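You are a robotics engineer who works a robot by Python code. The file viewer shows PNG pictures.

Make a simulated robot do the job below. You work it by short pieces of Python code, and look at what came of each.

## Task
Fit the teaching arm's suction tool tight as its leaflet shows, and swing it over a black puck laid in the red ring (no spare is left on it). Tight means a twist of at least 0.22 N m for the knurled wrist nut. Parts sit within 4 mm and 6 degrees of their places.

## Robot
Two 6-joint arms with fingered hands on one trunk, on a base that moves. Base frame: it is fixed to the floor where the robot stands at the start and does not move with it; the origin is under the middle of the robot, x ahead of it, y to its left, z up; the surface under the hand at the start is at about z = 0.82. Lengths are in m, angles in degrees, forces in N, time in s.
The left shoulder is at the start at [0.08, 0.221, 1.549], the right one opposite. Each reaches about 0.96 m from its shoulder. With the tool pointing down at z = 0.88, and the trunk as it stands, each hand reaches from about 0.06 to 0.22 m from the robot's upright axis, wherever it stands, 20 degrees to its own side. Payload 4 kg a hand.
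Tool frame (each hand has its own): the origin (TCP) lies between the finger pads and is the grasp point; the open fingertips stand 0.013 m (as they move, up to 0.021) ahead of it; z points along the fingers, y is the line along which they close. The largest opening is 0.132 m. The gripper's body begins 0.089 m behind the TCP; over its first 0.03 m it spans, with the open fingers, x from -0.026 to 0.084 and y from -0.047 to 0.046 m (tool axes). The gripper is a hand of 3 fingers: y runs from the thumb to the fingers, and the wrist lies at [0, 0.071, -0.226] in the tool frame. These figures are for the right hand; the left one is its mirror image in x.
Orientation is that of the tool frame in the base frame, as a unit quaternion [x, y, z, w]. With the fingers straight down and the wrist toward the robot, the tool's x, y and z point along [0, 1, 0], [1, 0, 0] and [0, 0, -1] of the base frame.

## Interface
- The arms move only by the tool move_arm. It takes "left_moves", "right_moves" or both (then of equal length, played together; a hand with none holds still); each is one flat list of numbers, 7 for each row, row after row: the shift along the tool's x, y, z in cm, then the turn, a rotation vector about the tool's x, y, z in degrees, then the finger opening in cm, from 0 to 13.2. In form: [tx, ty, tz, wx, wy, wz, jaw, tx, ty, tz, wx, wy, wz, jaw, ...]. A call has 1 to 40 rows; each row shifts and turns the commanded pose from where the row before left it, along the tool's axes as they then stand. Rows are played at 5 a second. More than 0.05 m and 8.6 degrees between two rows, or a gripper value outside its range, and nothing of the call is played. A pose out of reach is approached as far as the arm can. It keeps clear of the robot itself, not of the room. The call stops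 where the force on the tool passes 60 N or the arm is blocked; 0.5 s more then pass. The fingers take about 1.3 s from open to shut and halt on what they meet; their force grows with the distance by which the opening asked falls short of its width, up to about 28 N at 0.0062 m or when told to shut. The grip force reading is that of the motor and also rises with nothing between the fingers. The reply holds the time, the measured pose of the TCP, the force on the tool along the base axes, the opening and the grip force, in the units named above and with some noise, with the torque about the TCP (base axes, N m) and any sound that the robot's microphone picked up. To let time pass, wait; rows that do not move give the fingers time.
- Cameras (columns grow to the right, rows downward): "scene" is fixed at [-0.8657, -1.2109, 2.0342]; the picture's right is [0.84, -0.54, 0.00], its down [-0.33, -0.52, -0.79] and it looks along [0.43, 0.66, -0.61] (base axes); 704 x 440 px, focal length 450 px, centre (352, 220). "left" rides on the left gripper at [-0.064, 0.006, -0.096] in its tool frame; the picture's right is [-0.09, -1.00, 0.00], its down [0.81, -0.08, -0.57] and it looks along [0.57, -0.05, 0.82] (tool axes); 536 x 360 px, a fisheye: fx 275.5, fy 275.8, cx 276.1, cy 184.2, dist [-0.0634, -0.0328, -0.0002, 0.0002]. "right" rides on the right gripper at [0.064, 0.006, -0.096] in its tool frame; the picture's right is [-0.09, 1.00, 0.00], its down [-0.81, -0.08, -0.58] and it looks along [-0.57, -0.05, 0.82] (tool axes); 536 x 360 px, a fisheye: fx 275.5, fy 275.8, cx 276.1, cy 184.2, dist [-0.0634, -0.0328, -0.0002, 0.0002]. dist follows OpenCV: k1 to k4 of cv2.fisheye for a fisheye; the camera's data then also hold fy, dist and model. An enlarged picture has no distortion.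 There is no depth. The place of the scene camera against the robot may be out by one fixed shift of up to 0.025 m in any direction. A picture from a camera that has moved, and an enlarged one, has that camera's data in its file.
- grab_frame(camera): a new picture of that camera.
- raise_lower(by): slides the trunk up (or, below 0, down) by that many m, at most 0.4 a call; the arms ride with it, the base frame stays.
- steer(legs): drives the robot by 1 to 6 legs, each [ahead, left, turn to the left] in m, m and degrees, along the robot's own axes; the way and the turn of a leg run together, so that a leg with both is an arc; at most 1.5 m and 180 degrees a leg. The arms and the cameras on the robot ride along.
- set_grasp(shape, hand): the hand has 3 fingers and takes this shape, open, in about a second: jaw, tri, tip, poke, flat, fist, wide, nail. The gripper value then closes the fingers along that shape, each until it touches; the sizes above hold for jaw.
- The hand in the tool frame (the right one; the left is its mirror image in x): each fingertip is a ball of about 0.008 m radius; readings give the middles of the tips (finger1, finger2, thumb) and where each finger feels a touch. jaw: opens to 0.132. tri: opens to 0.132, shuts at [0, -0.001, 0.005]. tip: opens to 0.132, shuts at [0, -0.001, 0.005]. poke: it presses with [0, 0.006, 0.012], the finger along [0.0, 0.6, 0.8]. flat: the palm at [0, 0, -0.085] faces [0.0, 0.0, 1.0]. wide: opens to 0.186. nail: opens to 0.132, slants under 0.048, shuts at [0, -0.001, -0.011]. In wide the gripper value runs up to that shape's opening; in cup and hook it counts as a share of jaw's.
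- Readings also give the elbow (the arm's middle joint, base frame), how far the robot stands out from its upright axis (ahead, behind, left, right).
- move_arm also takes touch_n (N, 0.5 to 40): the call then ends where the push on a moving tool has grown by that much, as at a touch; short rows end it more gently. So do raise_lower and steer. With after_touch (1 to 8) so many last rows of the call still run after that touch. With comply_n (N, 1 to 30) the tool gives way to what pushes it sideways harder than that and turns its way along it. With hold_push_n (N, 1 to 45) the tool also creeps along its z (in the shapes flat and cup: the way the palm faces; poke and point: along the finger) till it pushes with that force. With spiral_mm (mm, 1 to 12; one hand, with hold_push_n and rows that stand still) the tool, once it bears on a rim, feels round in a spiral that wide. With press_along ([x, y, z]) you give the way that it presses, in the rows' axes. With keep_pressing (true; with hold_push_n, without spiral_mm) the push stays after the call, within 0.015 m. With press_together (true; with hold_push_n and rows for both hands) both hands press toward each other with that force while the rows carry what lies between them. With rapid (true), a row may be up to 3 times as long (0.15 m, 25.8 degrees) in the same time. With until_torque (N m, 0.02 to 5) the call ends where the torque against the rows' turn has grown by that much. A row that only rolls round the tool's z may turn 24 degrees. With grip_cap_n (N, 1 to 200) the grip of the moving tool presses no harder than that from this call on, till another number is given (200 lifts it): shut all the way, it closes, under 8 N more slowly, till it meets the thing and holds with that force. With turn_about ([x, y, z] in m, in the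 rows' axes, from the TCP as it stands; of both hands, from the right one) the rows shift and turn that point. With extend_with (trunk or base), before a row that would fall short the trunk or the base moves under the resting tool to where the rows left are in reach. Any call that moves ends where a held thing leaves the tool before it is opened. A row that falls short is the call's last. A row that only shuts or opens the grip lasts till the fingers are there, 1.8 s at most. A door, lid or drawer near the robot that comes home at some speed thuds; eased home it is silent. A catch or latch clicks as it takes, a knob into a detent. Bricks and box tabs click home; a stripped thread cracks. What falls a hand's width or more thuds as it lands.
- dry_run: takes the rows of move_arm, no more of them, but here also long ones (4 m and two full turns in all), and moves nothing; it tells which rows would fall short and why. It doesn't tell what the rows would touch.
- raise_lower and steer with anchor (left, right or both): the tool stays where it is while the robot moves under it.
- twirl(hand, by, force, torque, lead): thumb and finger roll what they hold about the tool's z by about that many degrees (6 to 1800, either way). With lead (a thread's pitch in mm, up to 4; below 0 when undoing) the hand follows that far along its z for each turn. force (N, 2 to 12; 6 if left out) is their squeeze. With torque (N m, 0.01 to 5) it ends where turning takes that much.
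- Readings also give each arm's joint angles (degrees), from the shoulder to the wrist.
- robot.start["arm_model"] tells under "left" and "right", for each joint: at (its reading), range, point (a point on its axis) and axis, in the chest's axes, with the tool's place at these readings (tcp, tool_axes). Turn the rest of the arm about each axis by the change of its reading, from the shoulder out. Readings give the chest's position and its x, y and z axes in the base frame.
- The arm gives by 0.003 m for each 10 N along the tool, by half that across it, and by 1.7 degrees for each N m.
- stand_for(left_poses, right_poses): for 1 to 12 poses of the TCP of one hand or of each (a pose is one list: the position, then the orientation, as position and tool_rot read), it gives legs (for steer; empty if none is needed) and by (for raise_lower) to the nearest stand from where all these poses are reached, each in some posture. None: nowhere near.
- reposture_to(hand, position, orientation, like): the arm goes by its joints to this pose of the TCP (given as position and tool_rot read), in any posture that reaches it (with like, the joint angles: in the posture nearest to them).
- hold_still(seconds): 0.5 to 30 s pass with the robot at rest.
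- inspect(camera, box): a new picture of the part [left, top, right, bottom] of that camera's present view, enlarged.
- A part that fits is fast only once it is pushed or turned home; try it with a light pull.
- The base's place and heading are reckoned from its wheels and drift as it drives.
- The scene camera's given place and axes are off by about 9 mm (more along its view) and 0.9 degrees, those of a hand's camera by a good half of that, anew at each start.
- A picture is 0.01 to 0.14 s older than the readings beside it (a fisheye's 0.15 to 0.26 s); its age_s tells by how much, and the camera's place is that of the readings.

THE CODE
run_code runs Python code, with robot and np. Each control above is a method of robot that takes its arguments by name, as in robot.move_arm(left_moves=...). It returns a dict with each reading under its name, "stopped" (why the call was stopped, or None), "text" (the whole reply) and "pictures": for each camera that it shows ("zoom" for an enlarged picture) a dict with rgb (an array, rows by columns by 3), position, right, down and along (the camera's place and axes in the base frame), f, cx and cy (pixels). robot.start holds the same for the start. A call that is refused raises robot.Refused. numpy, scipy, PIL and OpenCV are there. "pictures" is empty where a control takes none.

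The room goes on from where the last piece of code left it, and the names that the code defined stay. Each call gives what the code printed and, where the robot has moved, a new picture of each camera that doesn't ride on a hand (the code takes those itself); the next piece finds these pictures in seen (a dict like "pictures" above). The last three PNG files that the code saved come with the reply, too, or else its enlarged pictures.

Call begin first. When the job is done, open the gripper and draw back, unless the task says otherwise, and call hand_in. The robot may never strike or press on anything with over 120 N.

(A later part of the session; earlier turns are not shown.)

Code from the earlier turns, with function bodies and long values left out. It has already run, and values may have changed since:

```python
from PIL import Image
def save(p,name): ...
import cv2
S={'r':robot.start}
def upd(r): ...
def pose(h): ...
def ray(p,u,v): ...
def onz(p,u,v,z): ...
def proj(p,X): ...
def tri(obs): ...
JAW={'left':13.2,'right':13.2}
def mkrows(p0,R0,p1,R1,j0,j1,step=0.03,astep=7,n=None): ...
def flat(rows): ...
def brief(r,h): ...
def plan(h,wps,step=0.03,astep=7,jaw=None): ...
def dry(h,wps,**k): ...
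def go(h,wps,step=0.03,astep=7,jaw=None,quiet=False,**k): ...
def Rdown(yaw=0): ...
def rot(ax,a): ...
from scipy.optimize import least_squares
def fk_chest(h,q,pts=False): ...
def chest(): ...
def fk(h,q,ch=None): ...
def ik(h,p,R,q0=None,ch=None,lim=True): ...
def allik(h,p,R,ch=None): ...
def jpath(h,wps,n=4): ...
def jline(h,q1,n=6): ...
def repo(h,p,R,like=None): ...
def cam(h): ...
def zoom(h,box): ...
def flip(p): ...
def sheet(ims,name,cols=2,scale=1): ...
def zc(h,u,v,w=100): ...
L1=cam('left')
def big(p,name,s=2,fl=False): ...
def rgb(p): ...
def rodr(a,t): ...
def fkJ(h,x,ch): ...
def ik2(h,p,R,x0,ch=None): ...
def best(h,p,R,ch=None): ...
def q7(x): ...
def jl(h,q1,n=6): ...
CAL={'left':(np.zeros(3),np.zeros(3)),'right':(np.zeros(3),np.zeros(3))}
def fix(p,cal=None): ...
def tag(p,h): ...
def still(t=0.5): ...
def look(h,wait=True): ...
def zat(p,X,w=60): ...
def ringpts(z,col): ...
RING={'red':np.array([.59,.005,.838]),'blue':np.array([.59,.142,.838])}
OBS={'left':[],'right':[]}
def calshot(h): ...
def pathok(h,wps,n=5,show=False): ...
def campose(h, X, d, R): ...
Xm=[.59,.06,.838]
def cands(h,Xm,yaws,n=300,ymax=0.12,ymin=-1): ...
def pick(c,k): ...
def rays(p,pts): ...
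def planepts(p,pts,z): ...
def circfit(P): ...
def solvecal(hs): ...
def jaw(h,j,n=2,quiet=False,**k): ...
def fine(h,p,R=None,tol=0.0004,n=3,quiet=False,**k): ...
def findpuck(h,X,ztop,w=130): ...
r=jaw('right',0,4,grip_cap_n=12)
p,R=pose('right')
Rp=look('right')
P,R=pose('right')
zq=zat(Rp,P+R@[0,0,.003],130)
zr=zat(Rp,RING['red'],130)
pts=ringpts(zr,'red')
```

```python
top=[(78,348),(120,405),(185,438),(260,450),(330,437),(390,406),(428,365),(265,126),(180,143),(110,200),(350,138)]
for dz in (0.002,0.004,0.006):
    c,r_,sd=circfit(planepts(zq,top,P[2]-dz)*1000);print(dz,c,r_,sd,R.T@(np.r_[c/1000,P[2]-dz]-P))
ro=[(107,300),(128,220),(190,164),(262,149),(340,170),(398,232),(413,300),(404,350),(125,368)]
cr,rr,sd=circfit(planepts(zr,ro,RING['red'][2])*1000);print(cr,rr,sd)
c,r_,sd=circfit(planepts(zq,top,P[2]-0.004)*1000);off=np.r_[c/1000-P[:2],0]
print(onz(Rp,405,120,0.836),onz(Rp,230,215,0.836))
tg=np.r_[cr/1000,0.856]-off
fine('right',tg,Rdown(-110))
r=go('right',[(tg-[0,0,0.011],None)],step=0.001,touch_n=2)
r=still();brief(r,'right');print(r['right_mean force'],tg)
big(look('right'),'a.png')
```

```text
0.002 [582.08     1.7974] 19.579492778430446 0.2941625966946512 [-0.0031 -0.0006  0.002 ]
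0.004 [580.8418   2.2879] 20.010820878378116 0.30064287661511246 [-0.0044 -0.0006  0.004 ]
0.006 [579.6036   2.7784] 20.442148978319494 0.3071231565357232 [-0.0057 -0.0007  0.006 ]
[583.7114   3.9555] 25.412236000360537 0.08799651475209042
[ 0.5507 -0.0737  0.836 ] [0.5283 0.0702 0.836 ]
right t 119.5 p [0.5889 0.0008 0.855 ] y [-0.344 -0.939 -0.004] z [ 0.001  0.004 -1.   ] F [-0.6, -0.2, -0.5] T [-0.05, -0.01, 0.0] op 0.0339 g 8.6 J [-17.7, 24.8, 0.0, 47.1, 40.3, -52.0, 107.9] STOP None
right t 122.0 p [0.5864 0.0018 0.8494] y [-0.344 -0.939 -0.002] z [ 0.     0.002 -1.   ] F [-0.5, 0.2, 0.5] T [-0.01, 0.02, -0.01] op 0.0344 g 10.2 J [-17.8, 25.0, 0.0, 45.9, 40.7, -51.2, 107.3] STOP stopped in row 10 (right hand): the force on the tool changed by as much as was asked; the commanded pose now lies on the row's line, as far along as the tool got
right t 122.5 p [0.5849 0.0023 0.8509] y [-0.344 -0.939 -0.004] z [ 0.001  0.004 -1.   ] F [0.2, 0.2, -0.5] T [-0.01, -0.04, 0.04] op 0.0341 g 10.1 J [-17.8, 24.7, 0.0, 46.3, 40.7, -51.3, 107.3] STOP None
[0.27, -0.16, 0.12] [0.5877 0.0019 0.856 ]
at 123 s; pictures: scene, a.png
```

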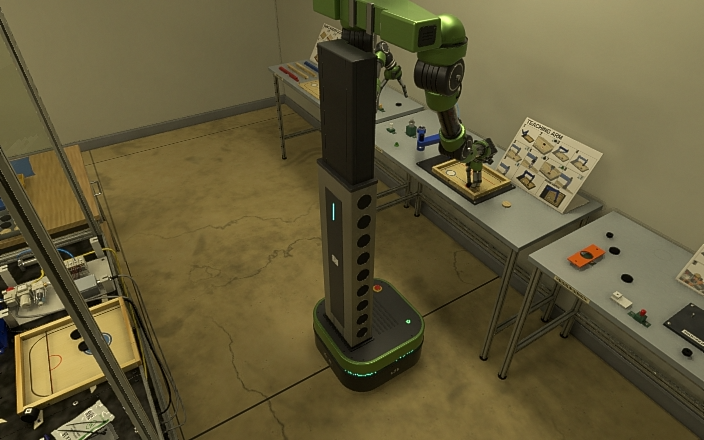

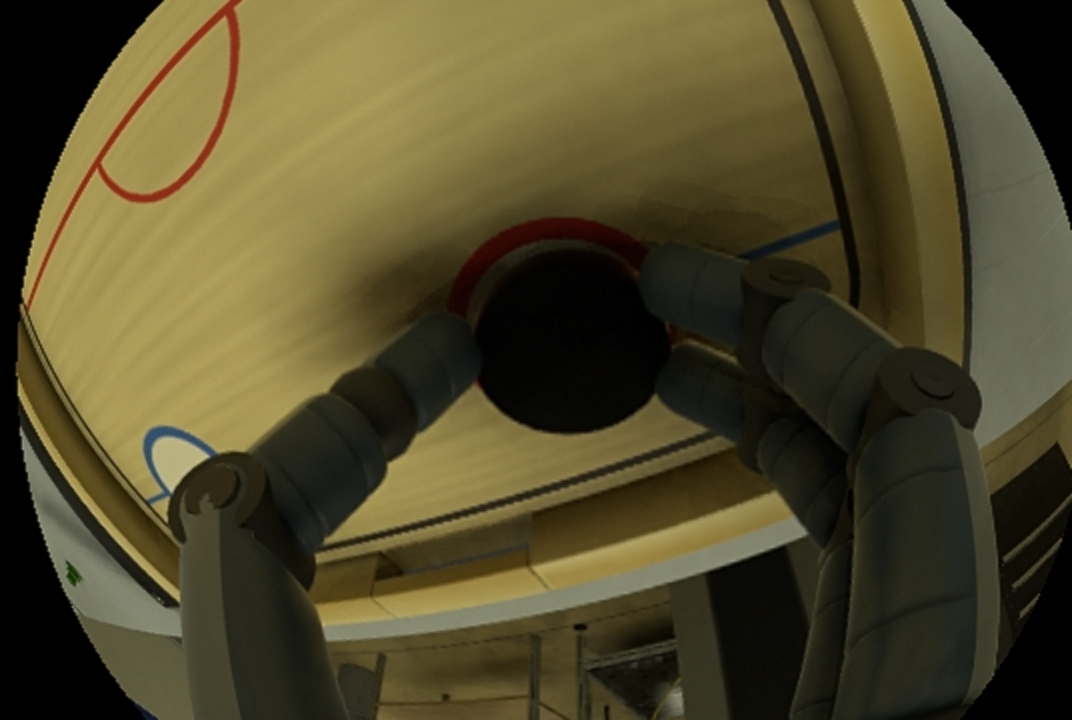

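```python
def nudge(h,d,n=1,hold=2,quiet=False,**k):
    P,R=pose(h);t=R.T@np.array(d,float)/10/n   # d in mm, base axes
    r=upd(robot.move_arm(**{h+'_moves':flat([list(t)+[0,0,0,JAW[h]]]*n+[[0,0,0,0,0,0,JAW[h]]]*hold)},**k))
    if not quiet: print(h,'nudge',d,'->',np.array(r[h+'_position'])*1000,'F',r.get(h+'_mean force',r[h+'_ft_force']),'T',r[h+'_torque'],'op',r[h+'_opening'],r['stopped'] or '')
    return r
nudge('right',[1.5,0,0]);nudge('right',[1.5,0,0])
Rp=look('right');print(Rp['P']);zr=zat(Rp,RING['red']+[0,0,.004],150);m=rgb(zr)
Image.fromarray(cv2.resize(np.clip((m/255.)**0.6*255,0,255).astype(np.uint8),None,fx=1.5,fy=1.5)).save('a.png')
```

```text
right nudge [1.5, 0, 0] -> [587.6   0.9 850.8] F [-0.08, -0.06, -0.13] T [-0.01, -0.04, -0.01] op 0.0341 
right nudge [1.5, 0, 0] -> [588.6   1.4 850.5] F [-0.31, -0.39, 0.05] T [0.01, 0.04, -0.01] op 0.0341 
[0.5887 0.0014 0.8506]
at 125 s; pictures: scene, a.png
```

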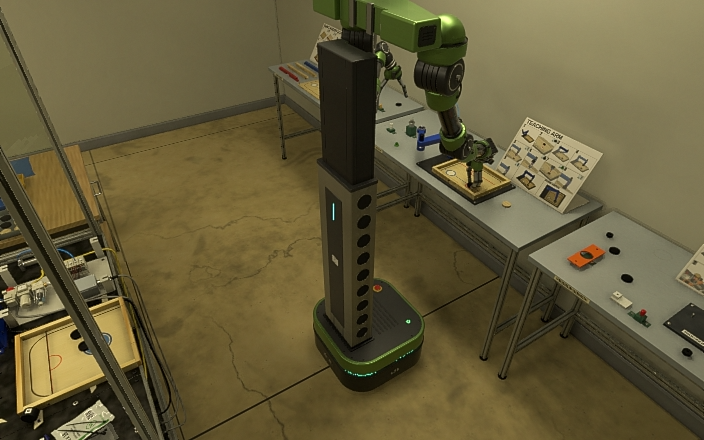

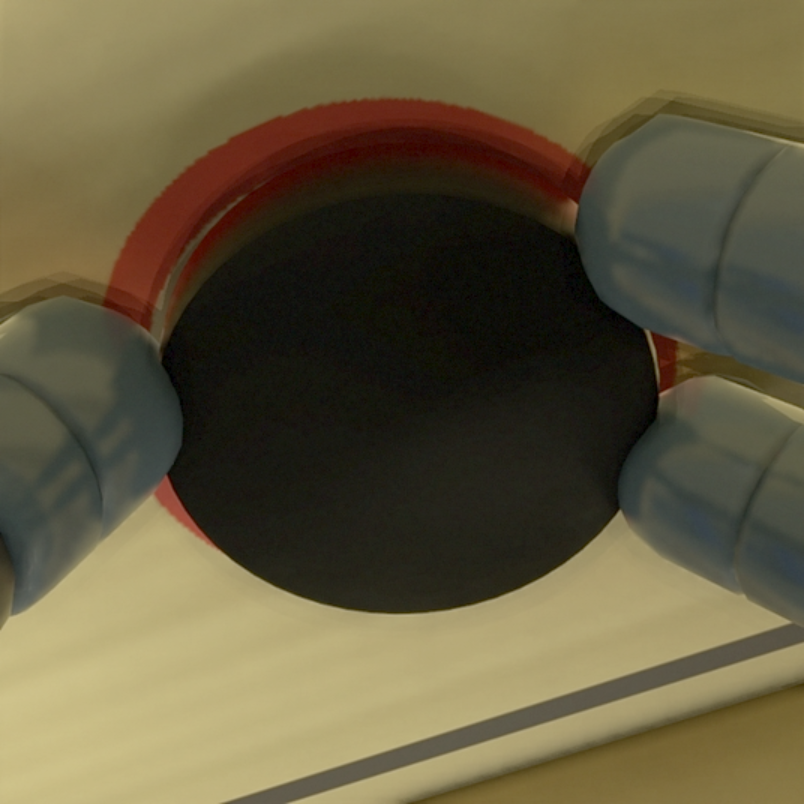

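```python
nudge('right',[-0.3,0.3,-0.8])
jaw('right',4.0,2);jaw('right',5.0,2)
p,R=pose('right');go('right',[(p+[0,0,0.06],None)],step=0.015)
PK,z=findpuck('right',[.585,.003,.846],.846,130)
Rp=look('right');zr=zat(Rp,RING['red'],110);save(zr,'a.png')
```

```text
right nudge [-0.3, 0.3, -0.8] -> [588.6   1.8 850.3] F [0.15, -0.54, 1.99] T [-0.04, 0.02, 0.07] op 0.0339 
right jaw 4.0 op 0.0398 g 0.1 tips [[0.0119, 0.0247, 0.005], [-0.0115, 0.0289, 0.005], [-0.0001, -0.0281, 0.0038]] F [0.2, 0.6, 1.4] None
right jaw 5.0 op 0.0546 g 0.1 tips [[0.0123, 0.0369, 0.0047], [-0.0111, 0.0361, 0.0053], [-0.0001, -0.0349, 0.0038]] F [0.5, 0.5, 4.5] None
right t 130.1 p [ 0.5873 -0.0008  0.9096] y [-0.344 -0.939 -0.004] z [ 0.001  0.004 -1.   ] F [0.9, -0.3, 0.2] T [-0.02, 0.0, 0.01] op 0.0515 g 0.1 J [-17.6, 20.6, 0.0, 63.3, 35.5, -61.6, 116.6] STOP None
puck [584.9375   1.1341] 20.14480944327304 0.14490446078208885
at 131 s; pictures: scene, a.png
```

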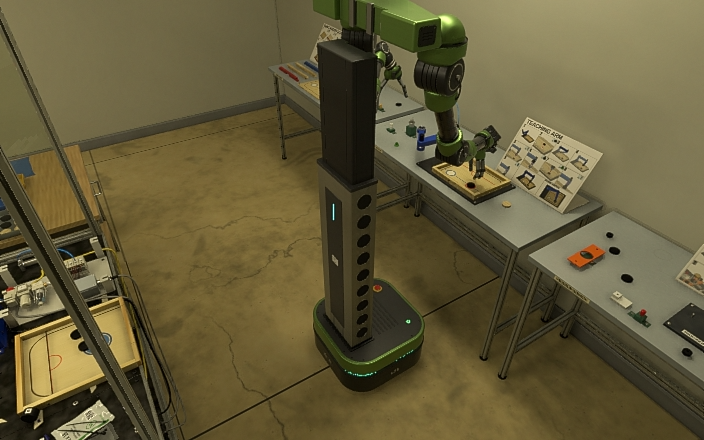

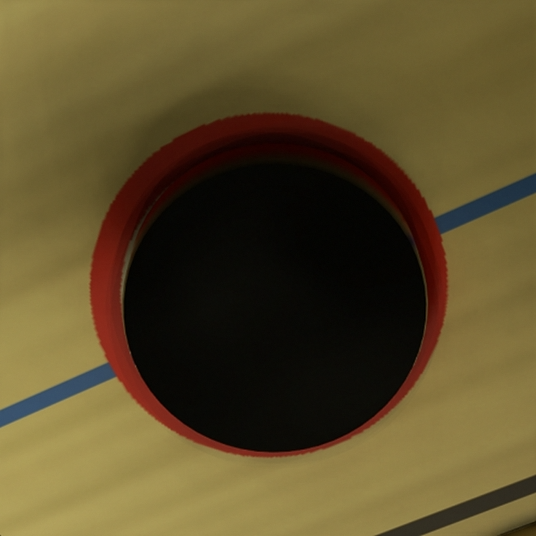

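```python
go('right',[([0.55,-0.1,1.0],None),([0.5,-0.33,1.05],Rdown(-120))])
_ringpts=ringpts
def redouter(z):
    m=rgb(z).astype(float)
    k=((m[...,0]>1.9*m[...,1])&(m[...,0]>50)).astype(np.uint8);dark=(m.sum(2)<110).astype(np.uint8)
    cs,_=cv2.findContours(cv2.morphologyEx(k|dark,cv2.MORPH_CLOSE,np.ones((7,7),np.uint8)),cv2.RETR_EXTERNAL,cv2.CHAIN_APPROX_NONE)
    cs=[c for c in cs if cv2.pointPolygonTest(c,(268,268),False)>0]
    if not cs: return None
    c=cs[0][:,0];ke=cv2.dilate(cv2.erode(k,np.ones((5,5),np.uint8)),np.ones((5,5),np.uint8))
    c=c[ke[c[:,1],c[:,0]]>0]+0.5
    if len(c)<300: return None
    c=c[np.linspace(0,len(c)-1,40).astype(int)]
    if circfit(planepts(z,c,RING['red'][2])*1000)[2]>0.3: return None
    return c
def ringpts(z,col): return redouter(z) if col=='red' else _ringpts(z,col)
print(circfit(planepts(zr,redouter(zr),RING['red'][2])*1000))
A=pick(cands('left',np.array(Xm),(60,150),n=500,ymax=0.11),5)[::-1]
W=[([0.5,0.2,1.12],Rdown(130))]+[(a[1],a[2]) for a in A];pathok('left',W,show=True)
B=pick(cands('left',np.array(Xm),(-185,-100),n=500,ymax=0.11),4)
for b in B: print(round(b[0]),b[1].round(3),b[3].round(0),b[4].round(0))
```

```text
right t 134.6 p [ 0.504  -0.3298  1.0511] y [-0.493 -0.87  -0.001] z [ 0.002 -0.001 -1.   ] F [-0.2, 0.9, 0.1] T [0.01, -0.02, -0.01] op 0.0511 g 0.1 J [24.0, 8.2, 0.0, 104.0, 41.2, -103.2, 108.7] STOP None
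(array([584.0393,   2.4115]), np.float64(25.02812938509859), np.float64(0.06396273393722886))
[0.5  0.2  1.12] [  5.   6. 119.  32. -98. 137.] 16.9 11.6 wrist [0.45 0.25 1.35] elb [0.15 0.23 1.18]
[0.68  0.061 1.019] [-19.  39.  52.  -1. -68. 155.] 17.3 11.6 wrist [0.65 0.02 1.25] elb [0.33 0.13 1.28]
[0.56  0.068 0.953] [-24.   0.  92.  -2. -42. 146.] 26.4 11.6 wrist [0.43 0.07 1.15] elb [0.11 0.21 1.17]
[0.606 0.037 1.037] [-23.  14.  92.  11. -72. 117.] 43.0 11.6 wrist [0.51 0.04 1.25] elb [0.2  0.17 1.19]
[0.628 0.104 0.947] [  0.  26.  57.  52. -87.  73.] 27.8 11.6 wrist [0.61 0.22 1.15] elb [0.28 0.22 1.23]
[ 0.672 -0.024  1.   ] [-26.  37.  52.  14. -77.  92.] 26.6 11.6 wrist [ 0.62 -0.04  1.23] elb [0.31 0.11 1.27]
-183 [0.558 0.099 0.968] [ -23.   -4.   96.  -35.  -39. -149.] [  7. -22.]
-175 [0.653 0.082 1.04 ] [ -23.   42.   46.  -35.  -78. -153.] [25. 17.]
-131 [0.495 0.098 0.954] [ -32.    7.   87.  -51.  -89. -103.] [12. -2.]
-100 [0.589 0.101 0.946] [-11.  36.  45. -18. -93. -97.] [-20.  19.]
at 135 s; pictures: scene
```

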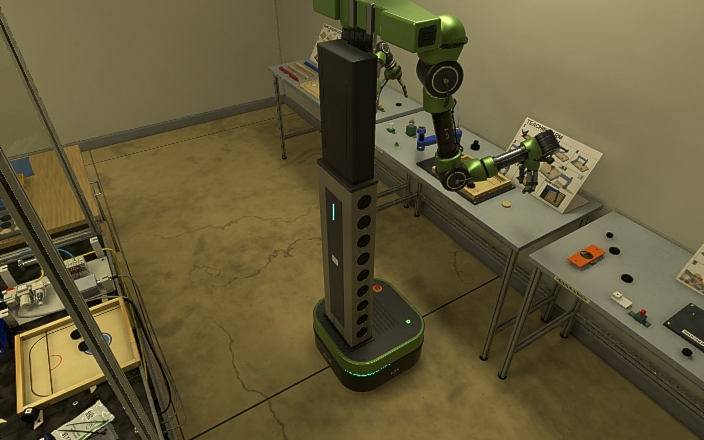

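```python
go('left',W[:1])
for w in W[1:]:
    r=go('left',[w],quiet=True)
    if r['stopped']: print(r['stopped']);break
    calshot('left')
go('left',[([0.6,0.08,1.08],Rdown(110))])
x,m,_=ik2('left',[0.58,0.08,1.05],B[2][2],B[2][3]);print(m);jl('left',x)
```

```text
left t 138.3 p [0.5005 0.1999 1.1217] y [-0.645  0.765  0.004] z [-0.003  0.003 -1.   ] F [0.1, 0.9, -0.8] T [-0.03, -0.03, -0.01] op 0.1319 g 0.0 J [5.1, 5.5, 0.0, 120.2, 32.0, -98.5, 137.8] STOP None
left [0.6802 0.058  1.019 ] ['red', 'blue']
left [0.5582 0.0723 0.9537] ['red', 'blue']
left [0.6089 0.0342 1.0346] ['red', 'blue']
left [0.6266 0.1046 0.9463] ['red', 'blue']
left [ 0.6703 -0.0233  1.0015] ['red', 'blue']
left t 152.1 p [0.6015 0.0795 1.0822] y [-0.341  0.94  -0.   ] z [ 0.002  0.    -1.   ] F [0.0, 0.2, 0.0] T [-0.01, 0.01, 0.03] op 0.1319 g 0.1 J [-8.5, 20.8, 0.0, 91.9, 34.4, -90.5, 125.5] STOP None
21.636492281879654
[0.597 0.08  1.085] [ 0.01  0.   -1.  ] wrist [0.57 0.15 1.31] elb [0.25 0.19 1.21]
[0.657 0.109 1.082] [ 0.44  0.25 -0.86] wrist [0.57 0.12 1.3 ] elb [0.24 0.19 1.21]
[0.7   0.096 1.1  ] [ 0.76  0.19 -0.63] wrist [0.56 0.09 1.29] elb [0.24 0.18 1.21]
[0.709 0.054 1.104] [ 0.84 -0.09 -0.54] wrist [0.56 0.06 1.28] elb [0.24 0.17 1.21]
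[0.681 0.021 1.08 ] [ 0.67 -0.3  -0.68] wrist [0.55 0.03 1.27] elb [0.23 0.16 1.21]
[0.631 0.03  1.05 ] [ 0.35 -0.2  -0.91] wrist [0.54 0.01 1.27] elb [0.23 0.15 1.21]
[0.58 0.08 1.05] [ 0.04  0.21 -0.98] wrist [ 0.52 -0.02  1.26] elb [0.22 0.14 1.21]
at 152 s; pictures: scene, 259_zoom.png, 263_zoom.png, 264_zoom.png
```

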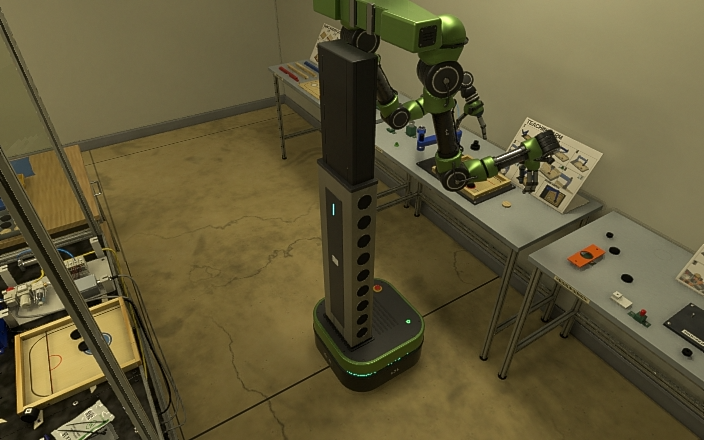

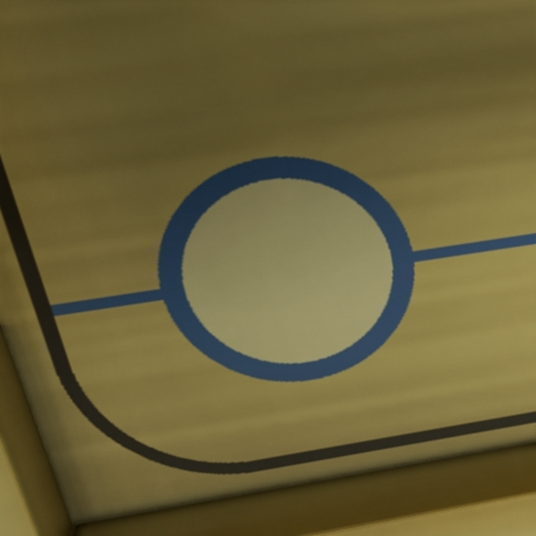

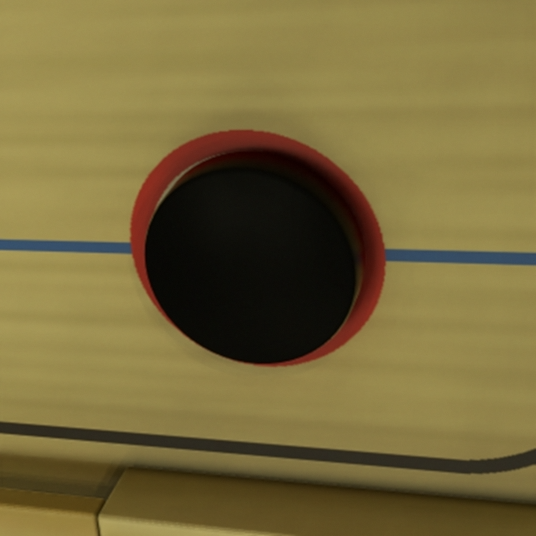

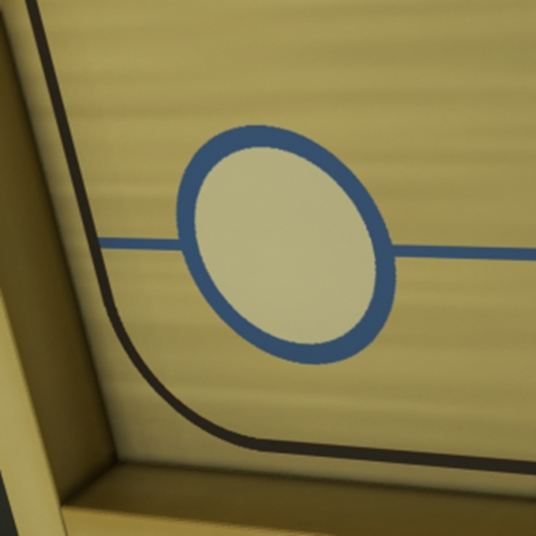

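```python
repo('left',[0.58,0.08,1.05],B[2][2],q7(x));calshot('left')
W2=[(b[1],b[2]) for b in (B[3],B[2],B[0],B[1])]
if pathok('left',W2,show=True)>2:
  for w in W2:
    r=go('left',[w],quiet=True)
    if r['stopped']: print(r['stopped']);break
    calshot('left')
def solvecal(hs):
    def f(v):
        o=[]
        for k,h in enumerate(hs):
            cal=(v[8+6*k:11+6*k]/1000,v[11+6*k:14+6*k]/1000)
            for z,c,pts in OBS[h]:
                P=planepts(fix(z,cal),pts,v[4]/1000)*1000;i=0 if c=='red' else 1
                o.append(np.linalg.norm(P[:,:2]-v[2*i:2*i+2],axis=1)-(v[7] if (h,c)==('left','red') else v[5+i]))
        return np.concatenate(o)
    s=least_squares(f,np.r_[590,5,590,142,838,21,21,25,np.zeros(6*len(hs))]);v=s.x
    print(v.round(2),'rms',np.std(s.fun))
    for k,h in enumerate(hs):
        CAL[h]=(v[8+6*k:11+6*k]/1000,v[11+6*k:14+6*k]/1000)
        if h=='left' and len(hs)==2:
          for z,c,pts in OBS[h]:
            cc,r,sd=circfit(planepts(fix(z),pts,v[4]/1000)*1000);print(h,c,cc.round(2),round(r,2),round(sd,2))
    RING['red']=np.r_[v[:2],v[4]]/1000;RING['blue']=np.r_[v[2:4],v[4]]/1000
solvecal(['left']);solvecal(['left','right'])
```

```text
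left t 157.3 p [0.5793 0.0789 1.0491] y [-0.652 -0.734 -0.189] z [ 0.042  0.214 -0.976] F [0.1, 0.3, -0.2] T [-0.01, 0.01, 0.04] op 0.1319 g 0.1 J [-28.5, 19.7, 0.0, 84.8, -50.8, -93.7, -113.4] STOP None
left [0.5795 0.0788 1.0492] ['red', 'blue']
[0.589 0.101 0.946] [-11.  36.  44. -18. -92. -97.] 19.4 18.3 wrist [0.65 0.11 1.17] elb [0.32 0.17 1.27]
[0.495 0.098 0.954] [ -32.    7.   86.  -51.  -89. -103.] 26.2 18.3 wrist [ 0.44 -0.    1.16] elb [0.15 0.18 1.18]
[0.558 0.099 0.968] [ -23.   -3.   96.  -34.  -39. -149.] 23.0 18.3 wrist [0.41 0.08 1.15] elb [0.09 0.21 1.17]
[0.653 0.082 1.04 ] [ -23.   42.   46.  -35.  -78. -153.] 18.9 16.1 wrist [ 0.65 -0.02  1.25] elb [0.34 0.11 1.3 ]
left [0.5887 0.1028 0.9463] ['red', 'blue']
left [0.4954 0.0964 0.9543] ['red', 'blue']
left [0.5565 0.1008 0.9675] ['red', 'blue']
left [0.6539 0.0823 1.0416] ['red', 'blue']
[  585.31     2.53   586.15   142.99   834.26 17896.3     20.96    25.06
    -3.59    -0.02     2.57    -1.91    15.41    -1.88] rms 0.6340323743463209
[585.47   2.3  586.01 142.43 835.23  20.89  20.9   25.12  -3.43  -0.76
   2.41  -5.08  16.01  -2.55  -6.38  -3.78   8.55   2.01  11.7   -6.11] rms 0.6748633960283792
left red [585.96   3.44] 24.9 0.07
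left blue [586.4  143.12] 20.92 0.06
left red [584.57   1.65] 24.99 0.08
left blue [585.2  141.92] 20.9 0.09
left red [584.75   2.27] 24.81 0.06
left blue [585.09 141.63] 20.83 0.08
left red [585.73   3.51] 24.77 0.08
left blue [586.32 142.81] 20.88 0.06
left red [586.31   1.44] 24.94 0.06
left blue [586.33 142.34] 21.02 0.13
left red [586.13   2.13] 24.97 0.08
left blue [587.03 142.08] 20.82 0.07
left red [585.57   3.02] 24.93 0.06
left blue [585.79 142.97] 20.83 0.06
left red [586.47   2.29] 25.08 0.08
left blue [586.49 142.92] 20.92 0.08
left red [584.94   4.02] 24.96 0.08
left blue [585.84 143.91] 20.79 0.09
left red [584.61   2.09] 25.07 0.05
left blue [585.3  142.73] 20.97 0.05
at 168 s; pictures: scene, 286_zoom.png, 290_zoom.png, 291_zoom.png
```

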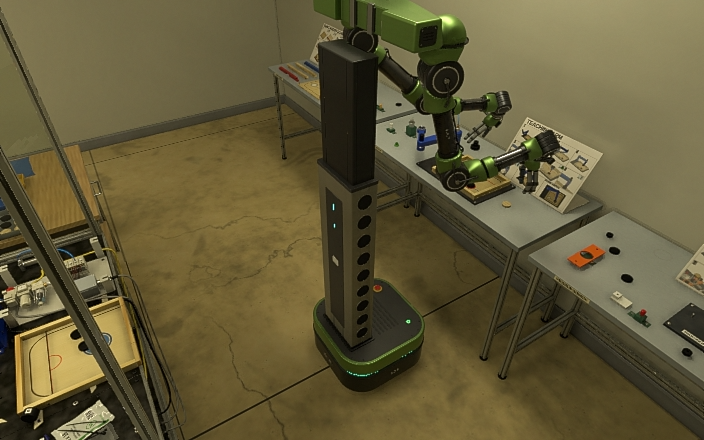

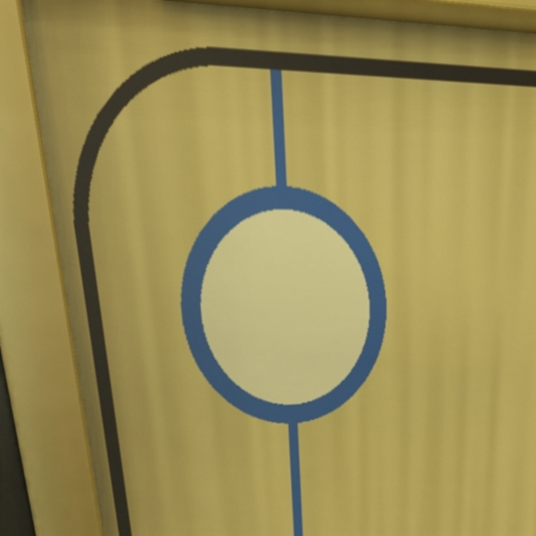

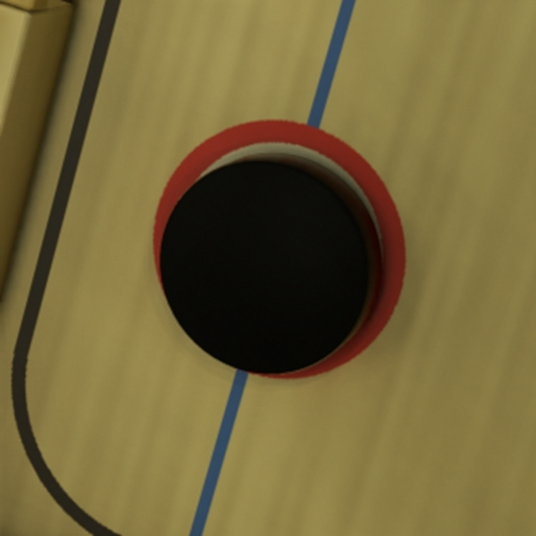

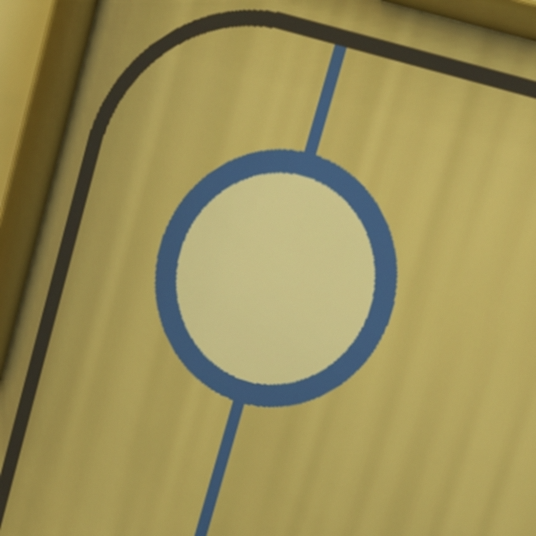

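```python
W=[([0.56,0.12,1.11],Rdown(-140)),([0.54,0.25,1.11],Rdown(-120))]
print(pathok('left',W,show=True));go('left',W)
T0={'knob':[.506,.29,1.008],'sh':[.722,.274,1.0],'wrist':[.627,.435,.953]}
V1=look('left');Z1={n:zat(V1,X,70) for n,X in T0.items()}
W=[([0.50,0.42,1.09],Rdown(-110))]
print(pathok('left',W,show=True));go('left',W)
V2=look('left');Z2={n:zat(V2,X,70) for n,X in T0.items()}
sheet([rgb(z) for z in list(Z1.values())+list(Z2.values())],'a.png',3)
```

```text
[0.56 0.12 1.11] [ -19.   15.  105.  -33.  -95. -132.] 19.7 19.7 wrist [0.51 0.07 1.34] elb [0.21 0.18 1.2 ]
[0.54 0.25 1.11] [  -4.   12.  109.  -36.  -99. -129.] 16.0 16.0 wrist [0.5  0.19 1.34] elb [0.19 0.21 1.19]
16.005447310468384
left t 172.2 p [0.5366 0.2472 1.1122] y [-0.495 -0.869  0.01 ] z [-0.003 -0.01  -1.   ] F [0.4, 1.1, -0.1] T [-0.02, 0.0, 0.01] op 0.1319 g 0.1 J [-4.5, 11.3, 0.0, 110.9, -35.8, -100.4, -128.8] STOP None
[0.5  0.42 1.09] [  19.   10.  108.  -30.  -91. -136.] 24.3 16.6 wrist [0.48 0.35 1.32] elb [0.17 0.25 1.19]
16.64164013611044
left t 175.0 p [0.5008 0.4215 1.0881] y [-0.344 -0.939 -0.004] z [-0.001  0.004 -1.   ] F [-0.3, 0.2, 0.7] T [0.01, -0.04, -0.03] op 0.1319 g 0.1 J [18.6, 9.2, 0.0, 109.4, -30.2, -90.6, -136.8] STOP None
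at 176 s; pictures: scene, a.png
```

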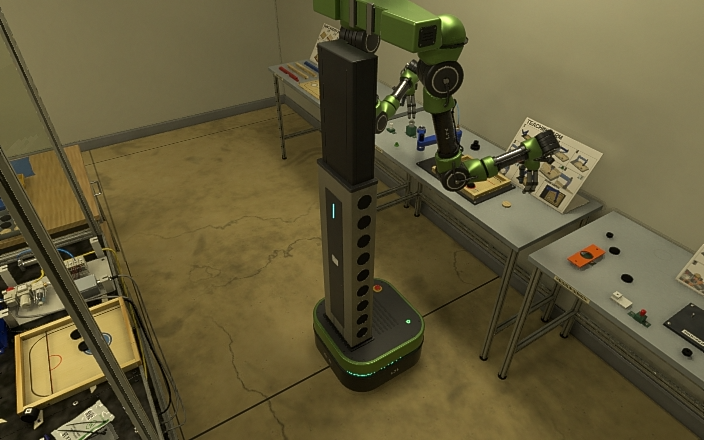

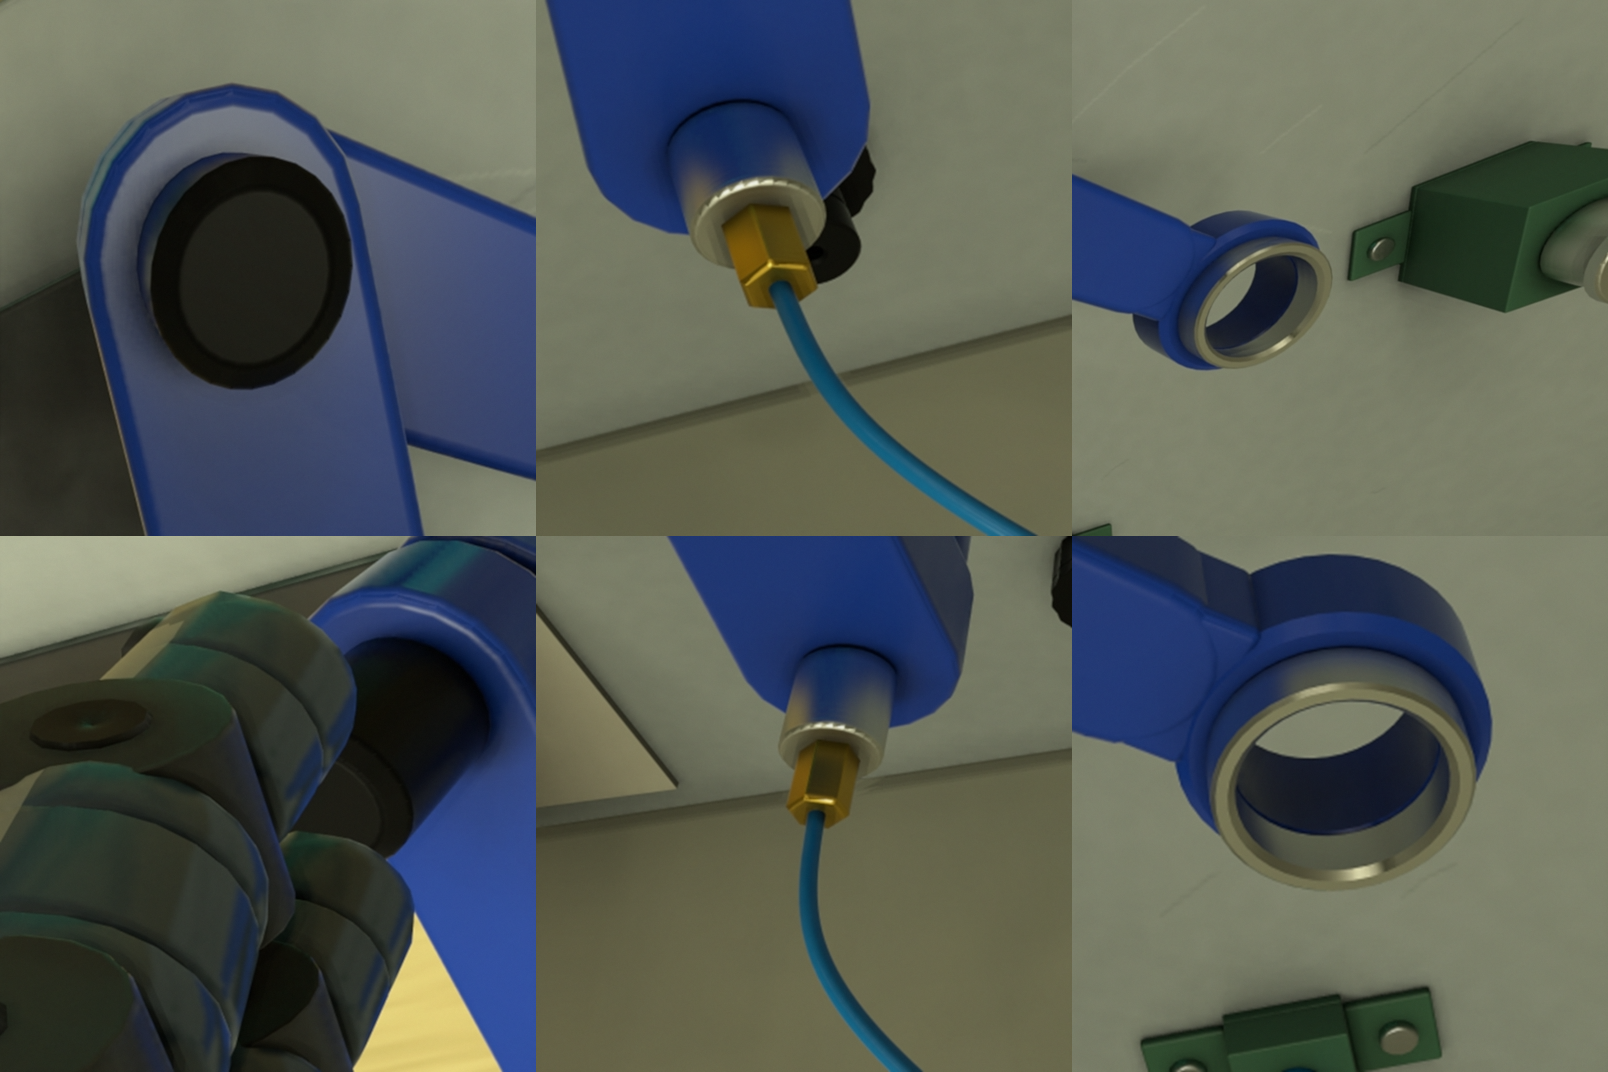

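```python
SH,e=tri([(Z1['sh'],779-536,287),(Z2['sh'],816-536,814-536)]);print('sh',SH,e)
WR,e=tri([(Z1['wrist'],1263-1072,309),(Z2['wrist'],1343-1072,787-536)]);print('wrist',WR,e)
KN,e=tri([(Z1['knob'],254,277),(Z2['knob'],330,810-536)]);print('knob',KN,e)
L1f=tag(L1,'left');
print(circfit(planepts(Z1['knob'],[(150,290),(170,205),(265,156),(335,195),(352,260),(320,350),(245,389),(175,355)],KN[2])*1000))
print('wrist outer',circfit(planepts(Z2['wrist'],[(1211-1072,800-536),(1345-1072,682-536),(1476-1072,775-536),(1340-1072,891-536),(1250-1072,720-536),(1440-1072,855-536)],WR[2])*1000))
print('wrist inner',circfit(planepts(Z2['wrist'],[(1237-1072,792-536),(1345-1072,702-536),(1450-1072,775-536),(1342-1072,869-536)],WR[2]-.001)*1000))
l1=np.linalg.norm((KN-SH)[:2]);l2=np.linalg.norm((WR-KN)[:2]);print(l1,l2)
ang=lambda v:np.degrees(np.arctan2(v[1],v[0]))
print(ang(KN-SH),ang(WR-KN))
def scara(SH,T,l1,l2):
    d=(T-SH)[:2];D=np.linalg.norm(d);a=np.degrees(np.arccos((l1*l1+D*D-l2*l2)/(2*l1*D)));a1=ang(d)+a
    K=SH[:2]+l1*np.array([np.cos(np.radians(a1)),np.sin(np.radians(a1))]);return a1,K,ang(T[:2]-K)
print(scara(SH,RING['red'],l1,l2))
```

```text
sh [0.7222 0.2721 1.0093] [0.8, 0.8]
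wrist [0.6275 0.4371 0.9498] [0.4, 0.4]
knob [0.5047 0.2927 1.0067] [1.3, 1.3]
(array([503.1797, 291.9818]), np.float64(12.815296941919808), np.float64(0.1476192761463033))
wrist outer (array([628.7196, 437.2028]), np.float64(19.734545973921964), np.float64(0.20191663644182284))
wrist inner (array([628.9632, 437.2085]), np.float64(15.807290059288004), np.float64(0.06555388256748122))
0.21843950502590415 0.18952760830990986
174.58961749280348 49.62131224985542
(np.float64(-78.27475439192908), array([0.7666, 0.0583]), np.float64(-162.82527175569393))
at 176 s; pictures: none, as the robot has not moved
```

```python
go('left',[([0.44,0.28,1.09],Rdown(-130))])
r=upd(robot.steer(legs=[[0.1,0,0]]));print(r['robot x, y, heading'],r['stopped'],r['stands out'])
V1=look('left');big(V1,'a.png');print(V1['P'])
Z1={n:zat(V1,X,80) for n,X in {'knob':KN,'sh':SH}.items()}
sheet([rgb(z) for z in Z1.values()],'b.png',2)
print(proj(Z1['knob'],KN),proj(Z1['sh'],SH))
```

```text
left t 177.4 p [0.4447 0.2783 1.0899] y [-0.638 -0.77  -0.005] z [ 0.     0.006 -1.   ] F [0.4, -0.4, 0.3] T [0.03, -0.02, 0.0] op 0.1319 g 0.0 J [0.3, -5.3, 0.0, 126.2, -29.8, -92.0, -139.0] STOP None
[0.097, -0.0009, -0.1] None [0.58, 0.29, 0.351, 0.455]
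[0.5416 0.2767 1.0895]
[277.6217 304.57  ] [233.4253 237.2603]
at 180 s; pictures: scene, a.png, b.png
```

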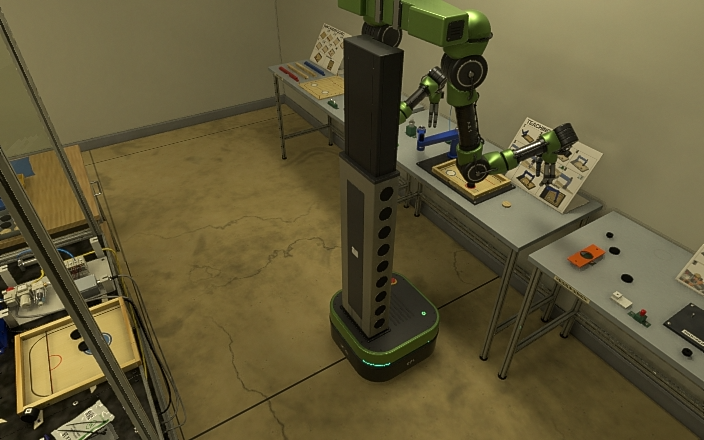

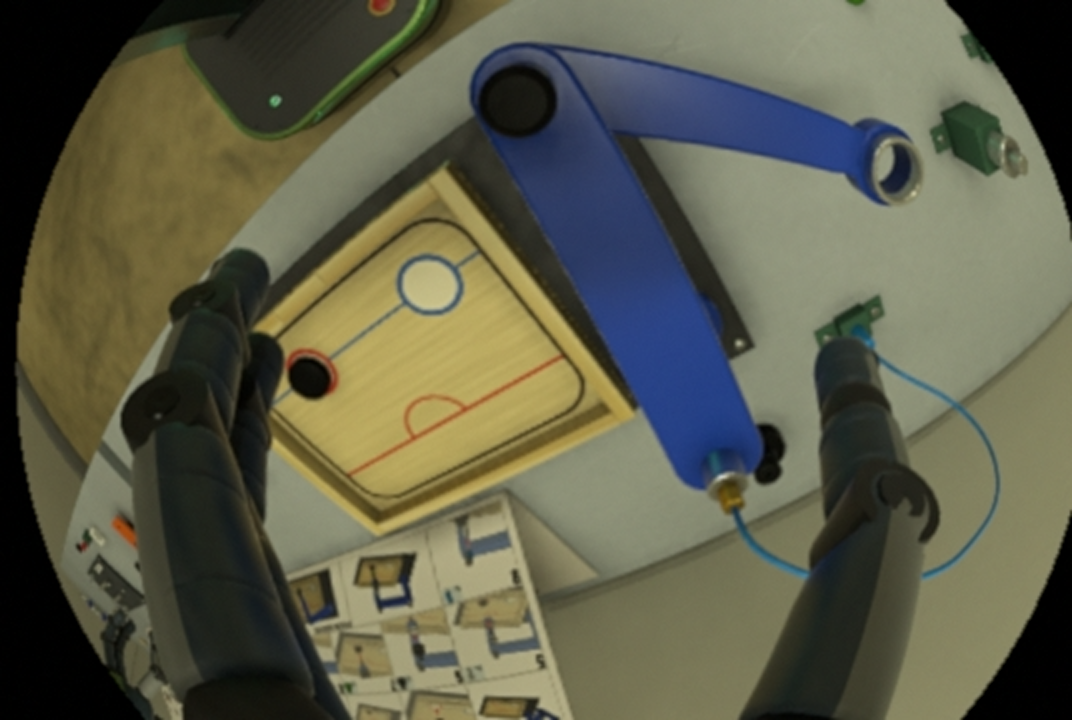

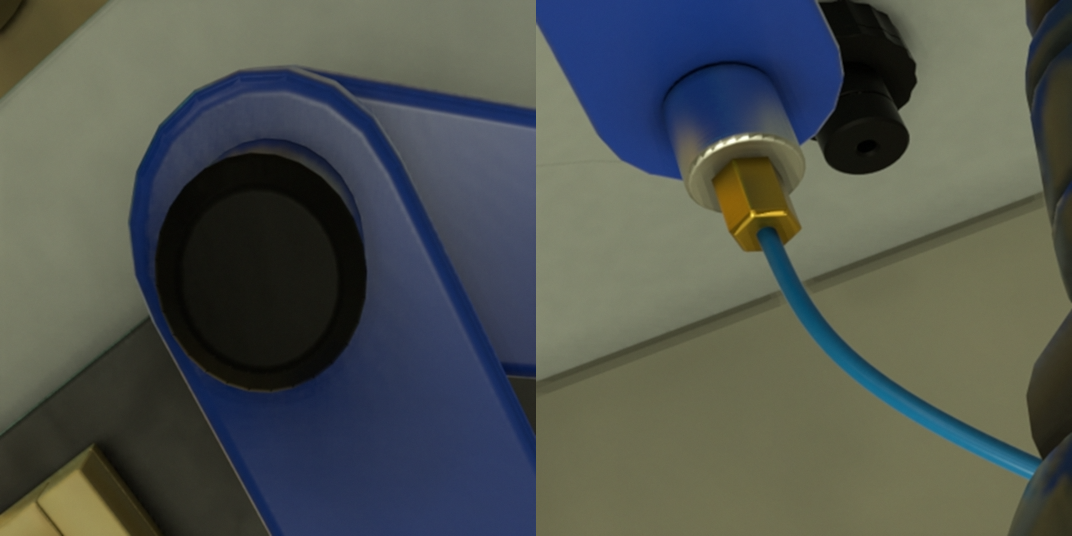

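```python
KN=onz(Z1['knob'],261,280,1.0067);print(KN,onz(Z1['sh'],767-536,233,1.0093))
SH=np.array([0.7225,0.272,1.009])
a0=ang(KN-SH);a1=360-78.3;l1=np.linalg.norm((KN-SH)[:2]);print(a0,l1)
def arcw(n,y0,y1,z):
    return [(np.r_[SH[:2]+l1*np.array([np.cos(np.radians(a0+(a1-a0)*t)),np.sin(np.radians(a0+(a1-a0)*t))]),z],Rdown(y0+(y1-y0)*t)) for t in np.linspace(0,1,n+1)]
pathok('left',arcw(6,-145,-105,0.998),show=True)
jaw('left',5.5)
fine('left',np.r_[KN[:2],1.035],Rdown(-145))
V=look('left');z=zat(V,KN,110);save(z,'a.png');print(proj(z,KN))
```

```text
[0.5014 0.2927 1.0067] [0.7208 0.2722 1.0093]
174.66085090588376 0.2220752533998486
[0.501 0.293 0.998] [   7.  -17.  120.  -19.  -68. -151.] 21.5 21.5 wrist [0.44 0.25 1.22] elb [0.1  0.21 1.18]
[0.506 0.224 0.998] [  -9.  -15.  119.  -30.  -78. -130.] 28.0 21.5 wrist [0.45 0.18 1.22] elb [0.12 0.23 1.18]
[0.531 0.16  0.998] [ -20.   -8.  112.  -37.  -88. -116.] 26.9 21.5 wrist [0.48 0.11 1.22] elb [0.16 0.22 1.17]
[0.574 0.106 0.998] [ -25.    3.  101.  -39.  -95. -106.] 20.2 20.2 wrist [0.53 0.05 1.22] elb [0.23 0.2  1.18]
[0.632 0.069 0.998] [-27.  14.  87. -40. -97. -98.] 17.7 17.7 wrist [0.6  0.01 1.22] elb [0.29 0.16 1.2 ]
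[0.699 0.051 0.998] [-25.  27.  68. -40. -96. -90.] 19.1 17.7 wrist [ 0.67 -0.01  1.22] elb [0.36 0.13 1.23]
[0.768 0.055 0.998] [-22.  43.  40. -40. -89. -80.] 15.2 15.2 wrist [ 0.75 -0.01  1.22] elb [0.44 0.11 1.3 ]
left jaw 5.5 op 0.0548 g 0.0 tips [[-0.0124, 0.0355, 0.005], [0.0119, 0.0348, 0.0057], [-0.0004, -0.0361, 0.004]] F [0.3, -0.1, -0.3] None
left t 186.9 p [0.5025 0.2919 1.0356] y [-0.824 -0.566  0.005] z [-0.003 -0.005 -1.   ] F [0.1, 0.5, 0.2] T [-0.01, 0.0, 0.0] op 0.0548 g 0.1 J [7.4, -16.1, 0.0, 126.4, -17.4, -74.5, -153.6] STOP None
[270.1544 280.3135]
at 187 s; pictures: scene, a.png
```

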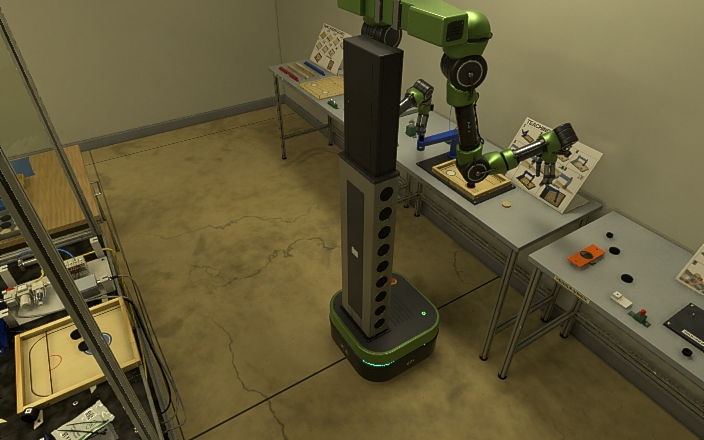

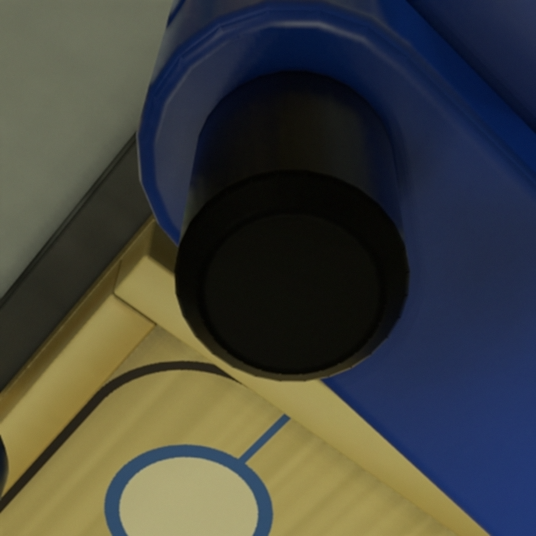

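```python
KN,e=tri([(Z1['knob'],261,280),(z,292,291)]);print(KN,e)
for zz in (0.97,0.975,0.98): print(zz,np.linalg.norm(planepts(z,[(295,69),(240,88),(350,86)],zz)[:,:2]-KN[:2],axis=1))
P,R=pose('left')
tg=np.r_[KN[:2],0.998]-R[:,1]*0.0012
go('left',[(tg+[0,0,0.025],None)],quiet=True)
r=go('left',[(tg,None)],step=0.005,touch_n=4)
r=jaw('left',0,4,grip_cap_n=8);print(r.get('left_touch'))
r=still();print(r['left_mean force'],r['left_torque'])
big(look('left'),'a.png')
```

```text
[0.502  0.2939 1.0101] [1.2, 1.2]
0.97 [0.0099 0.0095 0.0112]
0.975 [0.0117 0.0109 0.0124]
0.98 [0.0134 0.0123 0.0137]
left t 189.7 p [0.5008 0.2944 0.9989] y [-0.824 -0.566  0.005] z [-0.003 -0.005 -1.   ] F [0.1, -0.3, -0.5] T [0.01, -0.03, -0.04] op 0.0548 g 0.1 J [7.8, -17.3, 0.0, 121.3, -17.8, -68.4, -152.0] STOP None
left jaw 0 op 0.0192 g 5.8 tips [[-0.0115, 0.0141, 0.0053], [0.0119, 0.0183, 0.0051], [-0.0002, -0.0188, 0.0036]] F [0.6, 0.5, -0.9] None
[[-0.0069, 0.0101, 0.0055], [0.0086, 0.0121, 0.0046], [0.0014, -0.0119, 0.004]]
[-0.31, 0.1, 0.44] [-0.01, 0.02, 0.0]
at 193 s; pictures: scene, a.png
```

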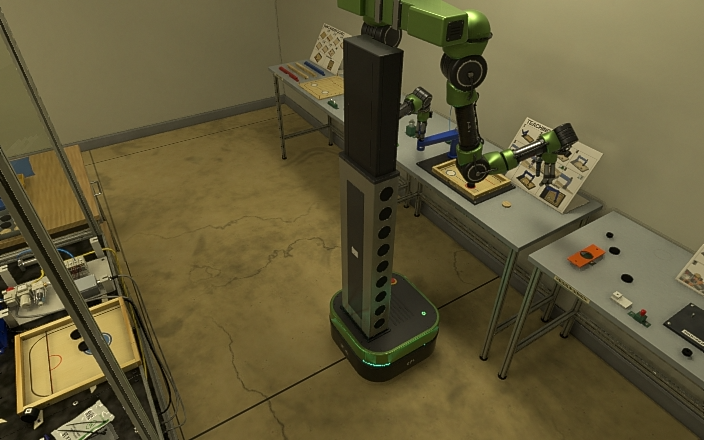

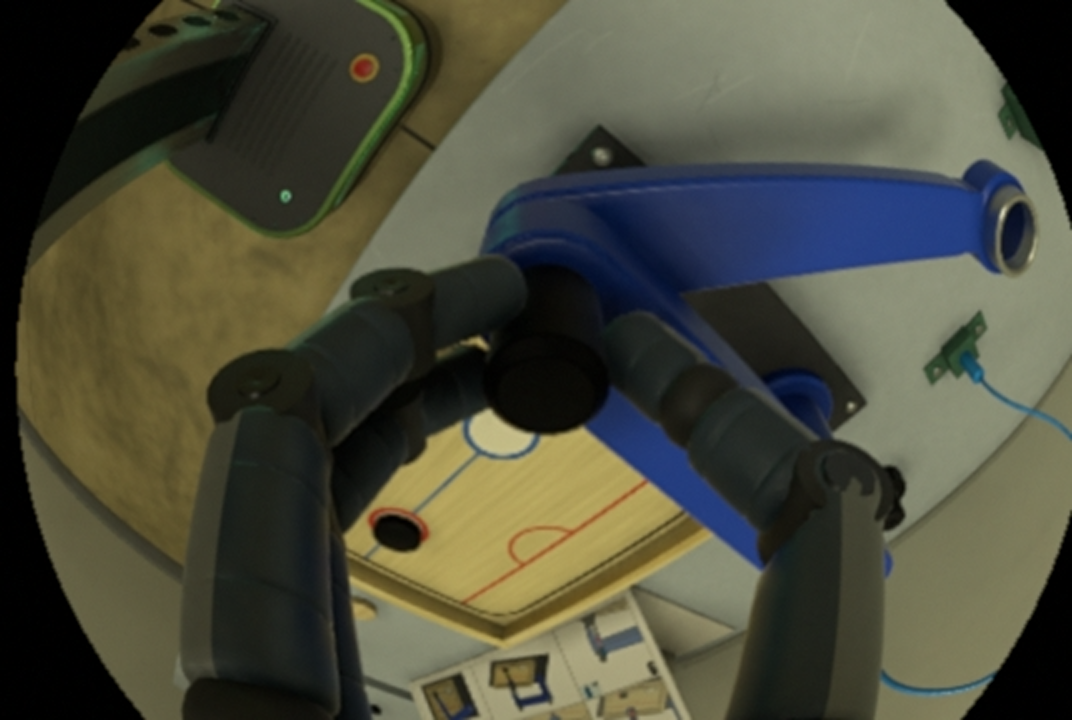

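```python
P,R=pose('left');koff=np.array([0.0018,0.0005,0]);K0=P+R@koff;a0=ang(K0-SH)%360;l1=np.linalg.norm((K0-SH)[:2]);print(K0,a0,l1)
def arcp(t):
    a=np.radians(a0+(a1-a0)*t);R_=Rdown(-145+40*t);return (np.r_[SH[:2]+l1*np.array([np.cos(a),np.sin(a)]),0.9985]-R_@koff,R_)
r=go('left',[arcp(t) for t in np.linspace(0,0.2,11)[1:]],touch_n=15)
r=still();print(r['left_mean force'],r['left_torque'],r.get('left_touch'),arcp(0.2)[0])
big(look('left'),'a.png')
```

```text
[0.5014 0.2927 0.9986] 174.64277537802946 0.222063692319831
left t 197.4 p [0.5098 0.2131 0.9988] y [-0.73  -0.683 -0.003] z [-0.     0.004 -1.   ] F [-3.5, 3.4, 1.5] T [0.01, 0.05, 0.05] op 0.0191 g 7.5 J [-11.3, -14.5, 0.0, 118.9, -32.2, -80.1, -126.8] STOP None
[-3.04, 3.62, 1.65] [0.0, 0.06, 0.03] [[-0.0077, 0.0113, 0.0055], [0.0078, 0.0108, 0.0042], [0.0016, -0.0125, 0.0048]] [0.5082 0.2122 0.9985]
at 198 s; pictures: scene, a.png
```

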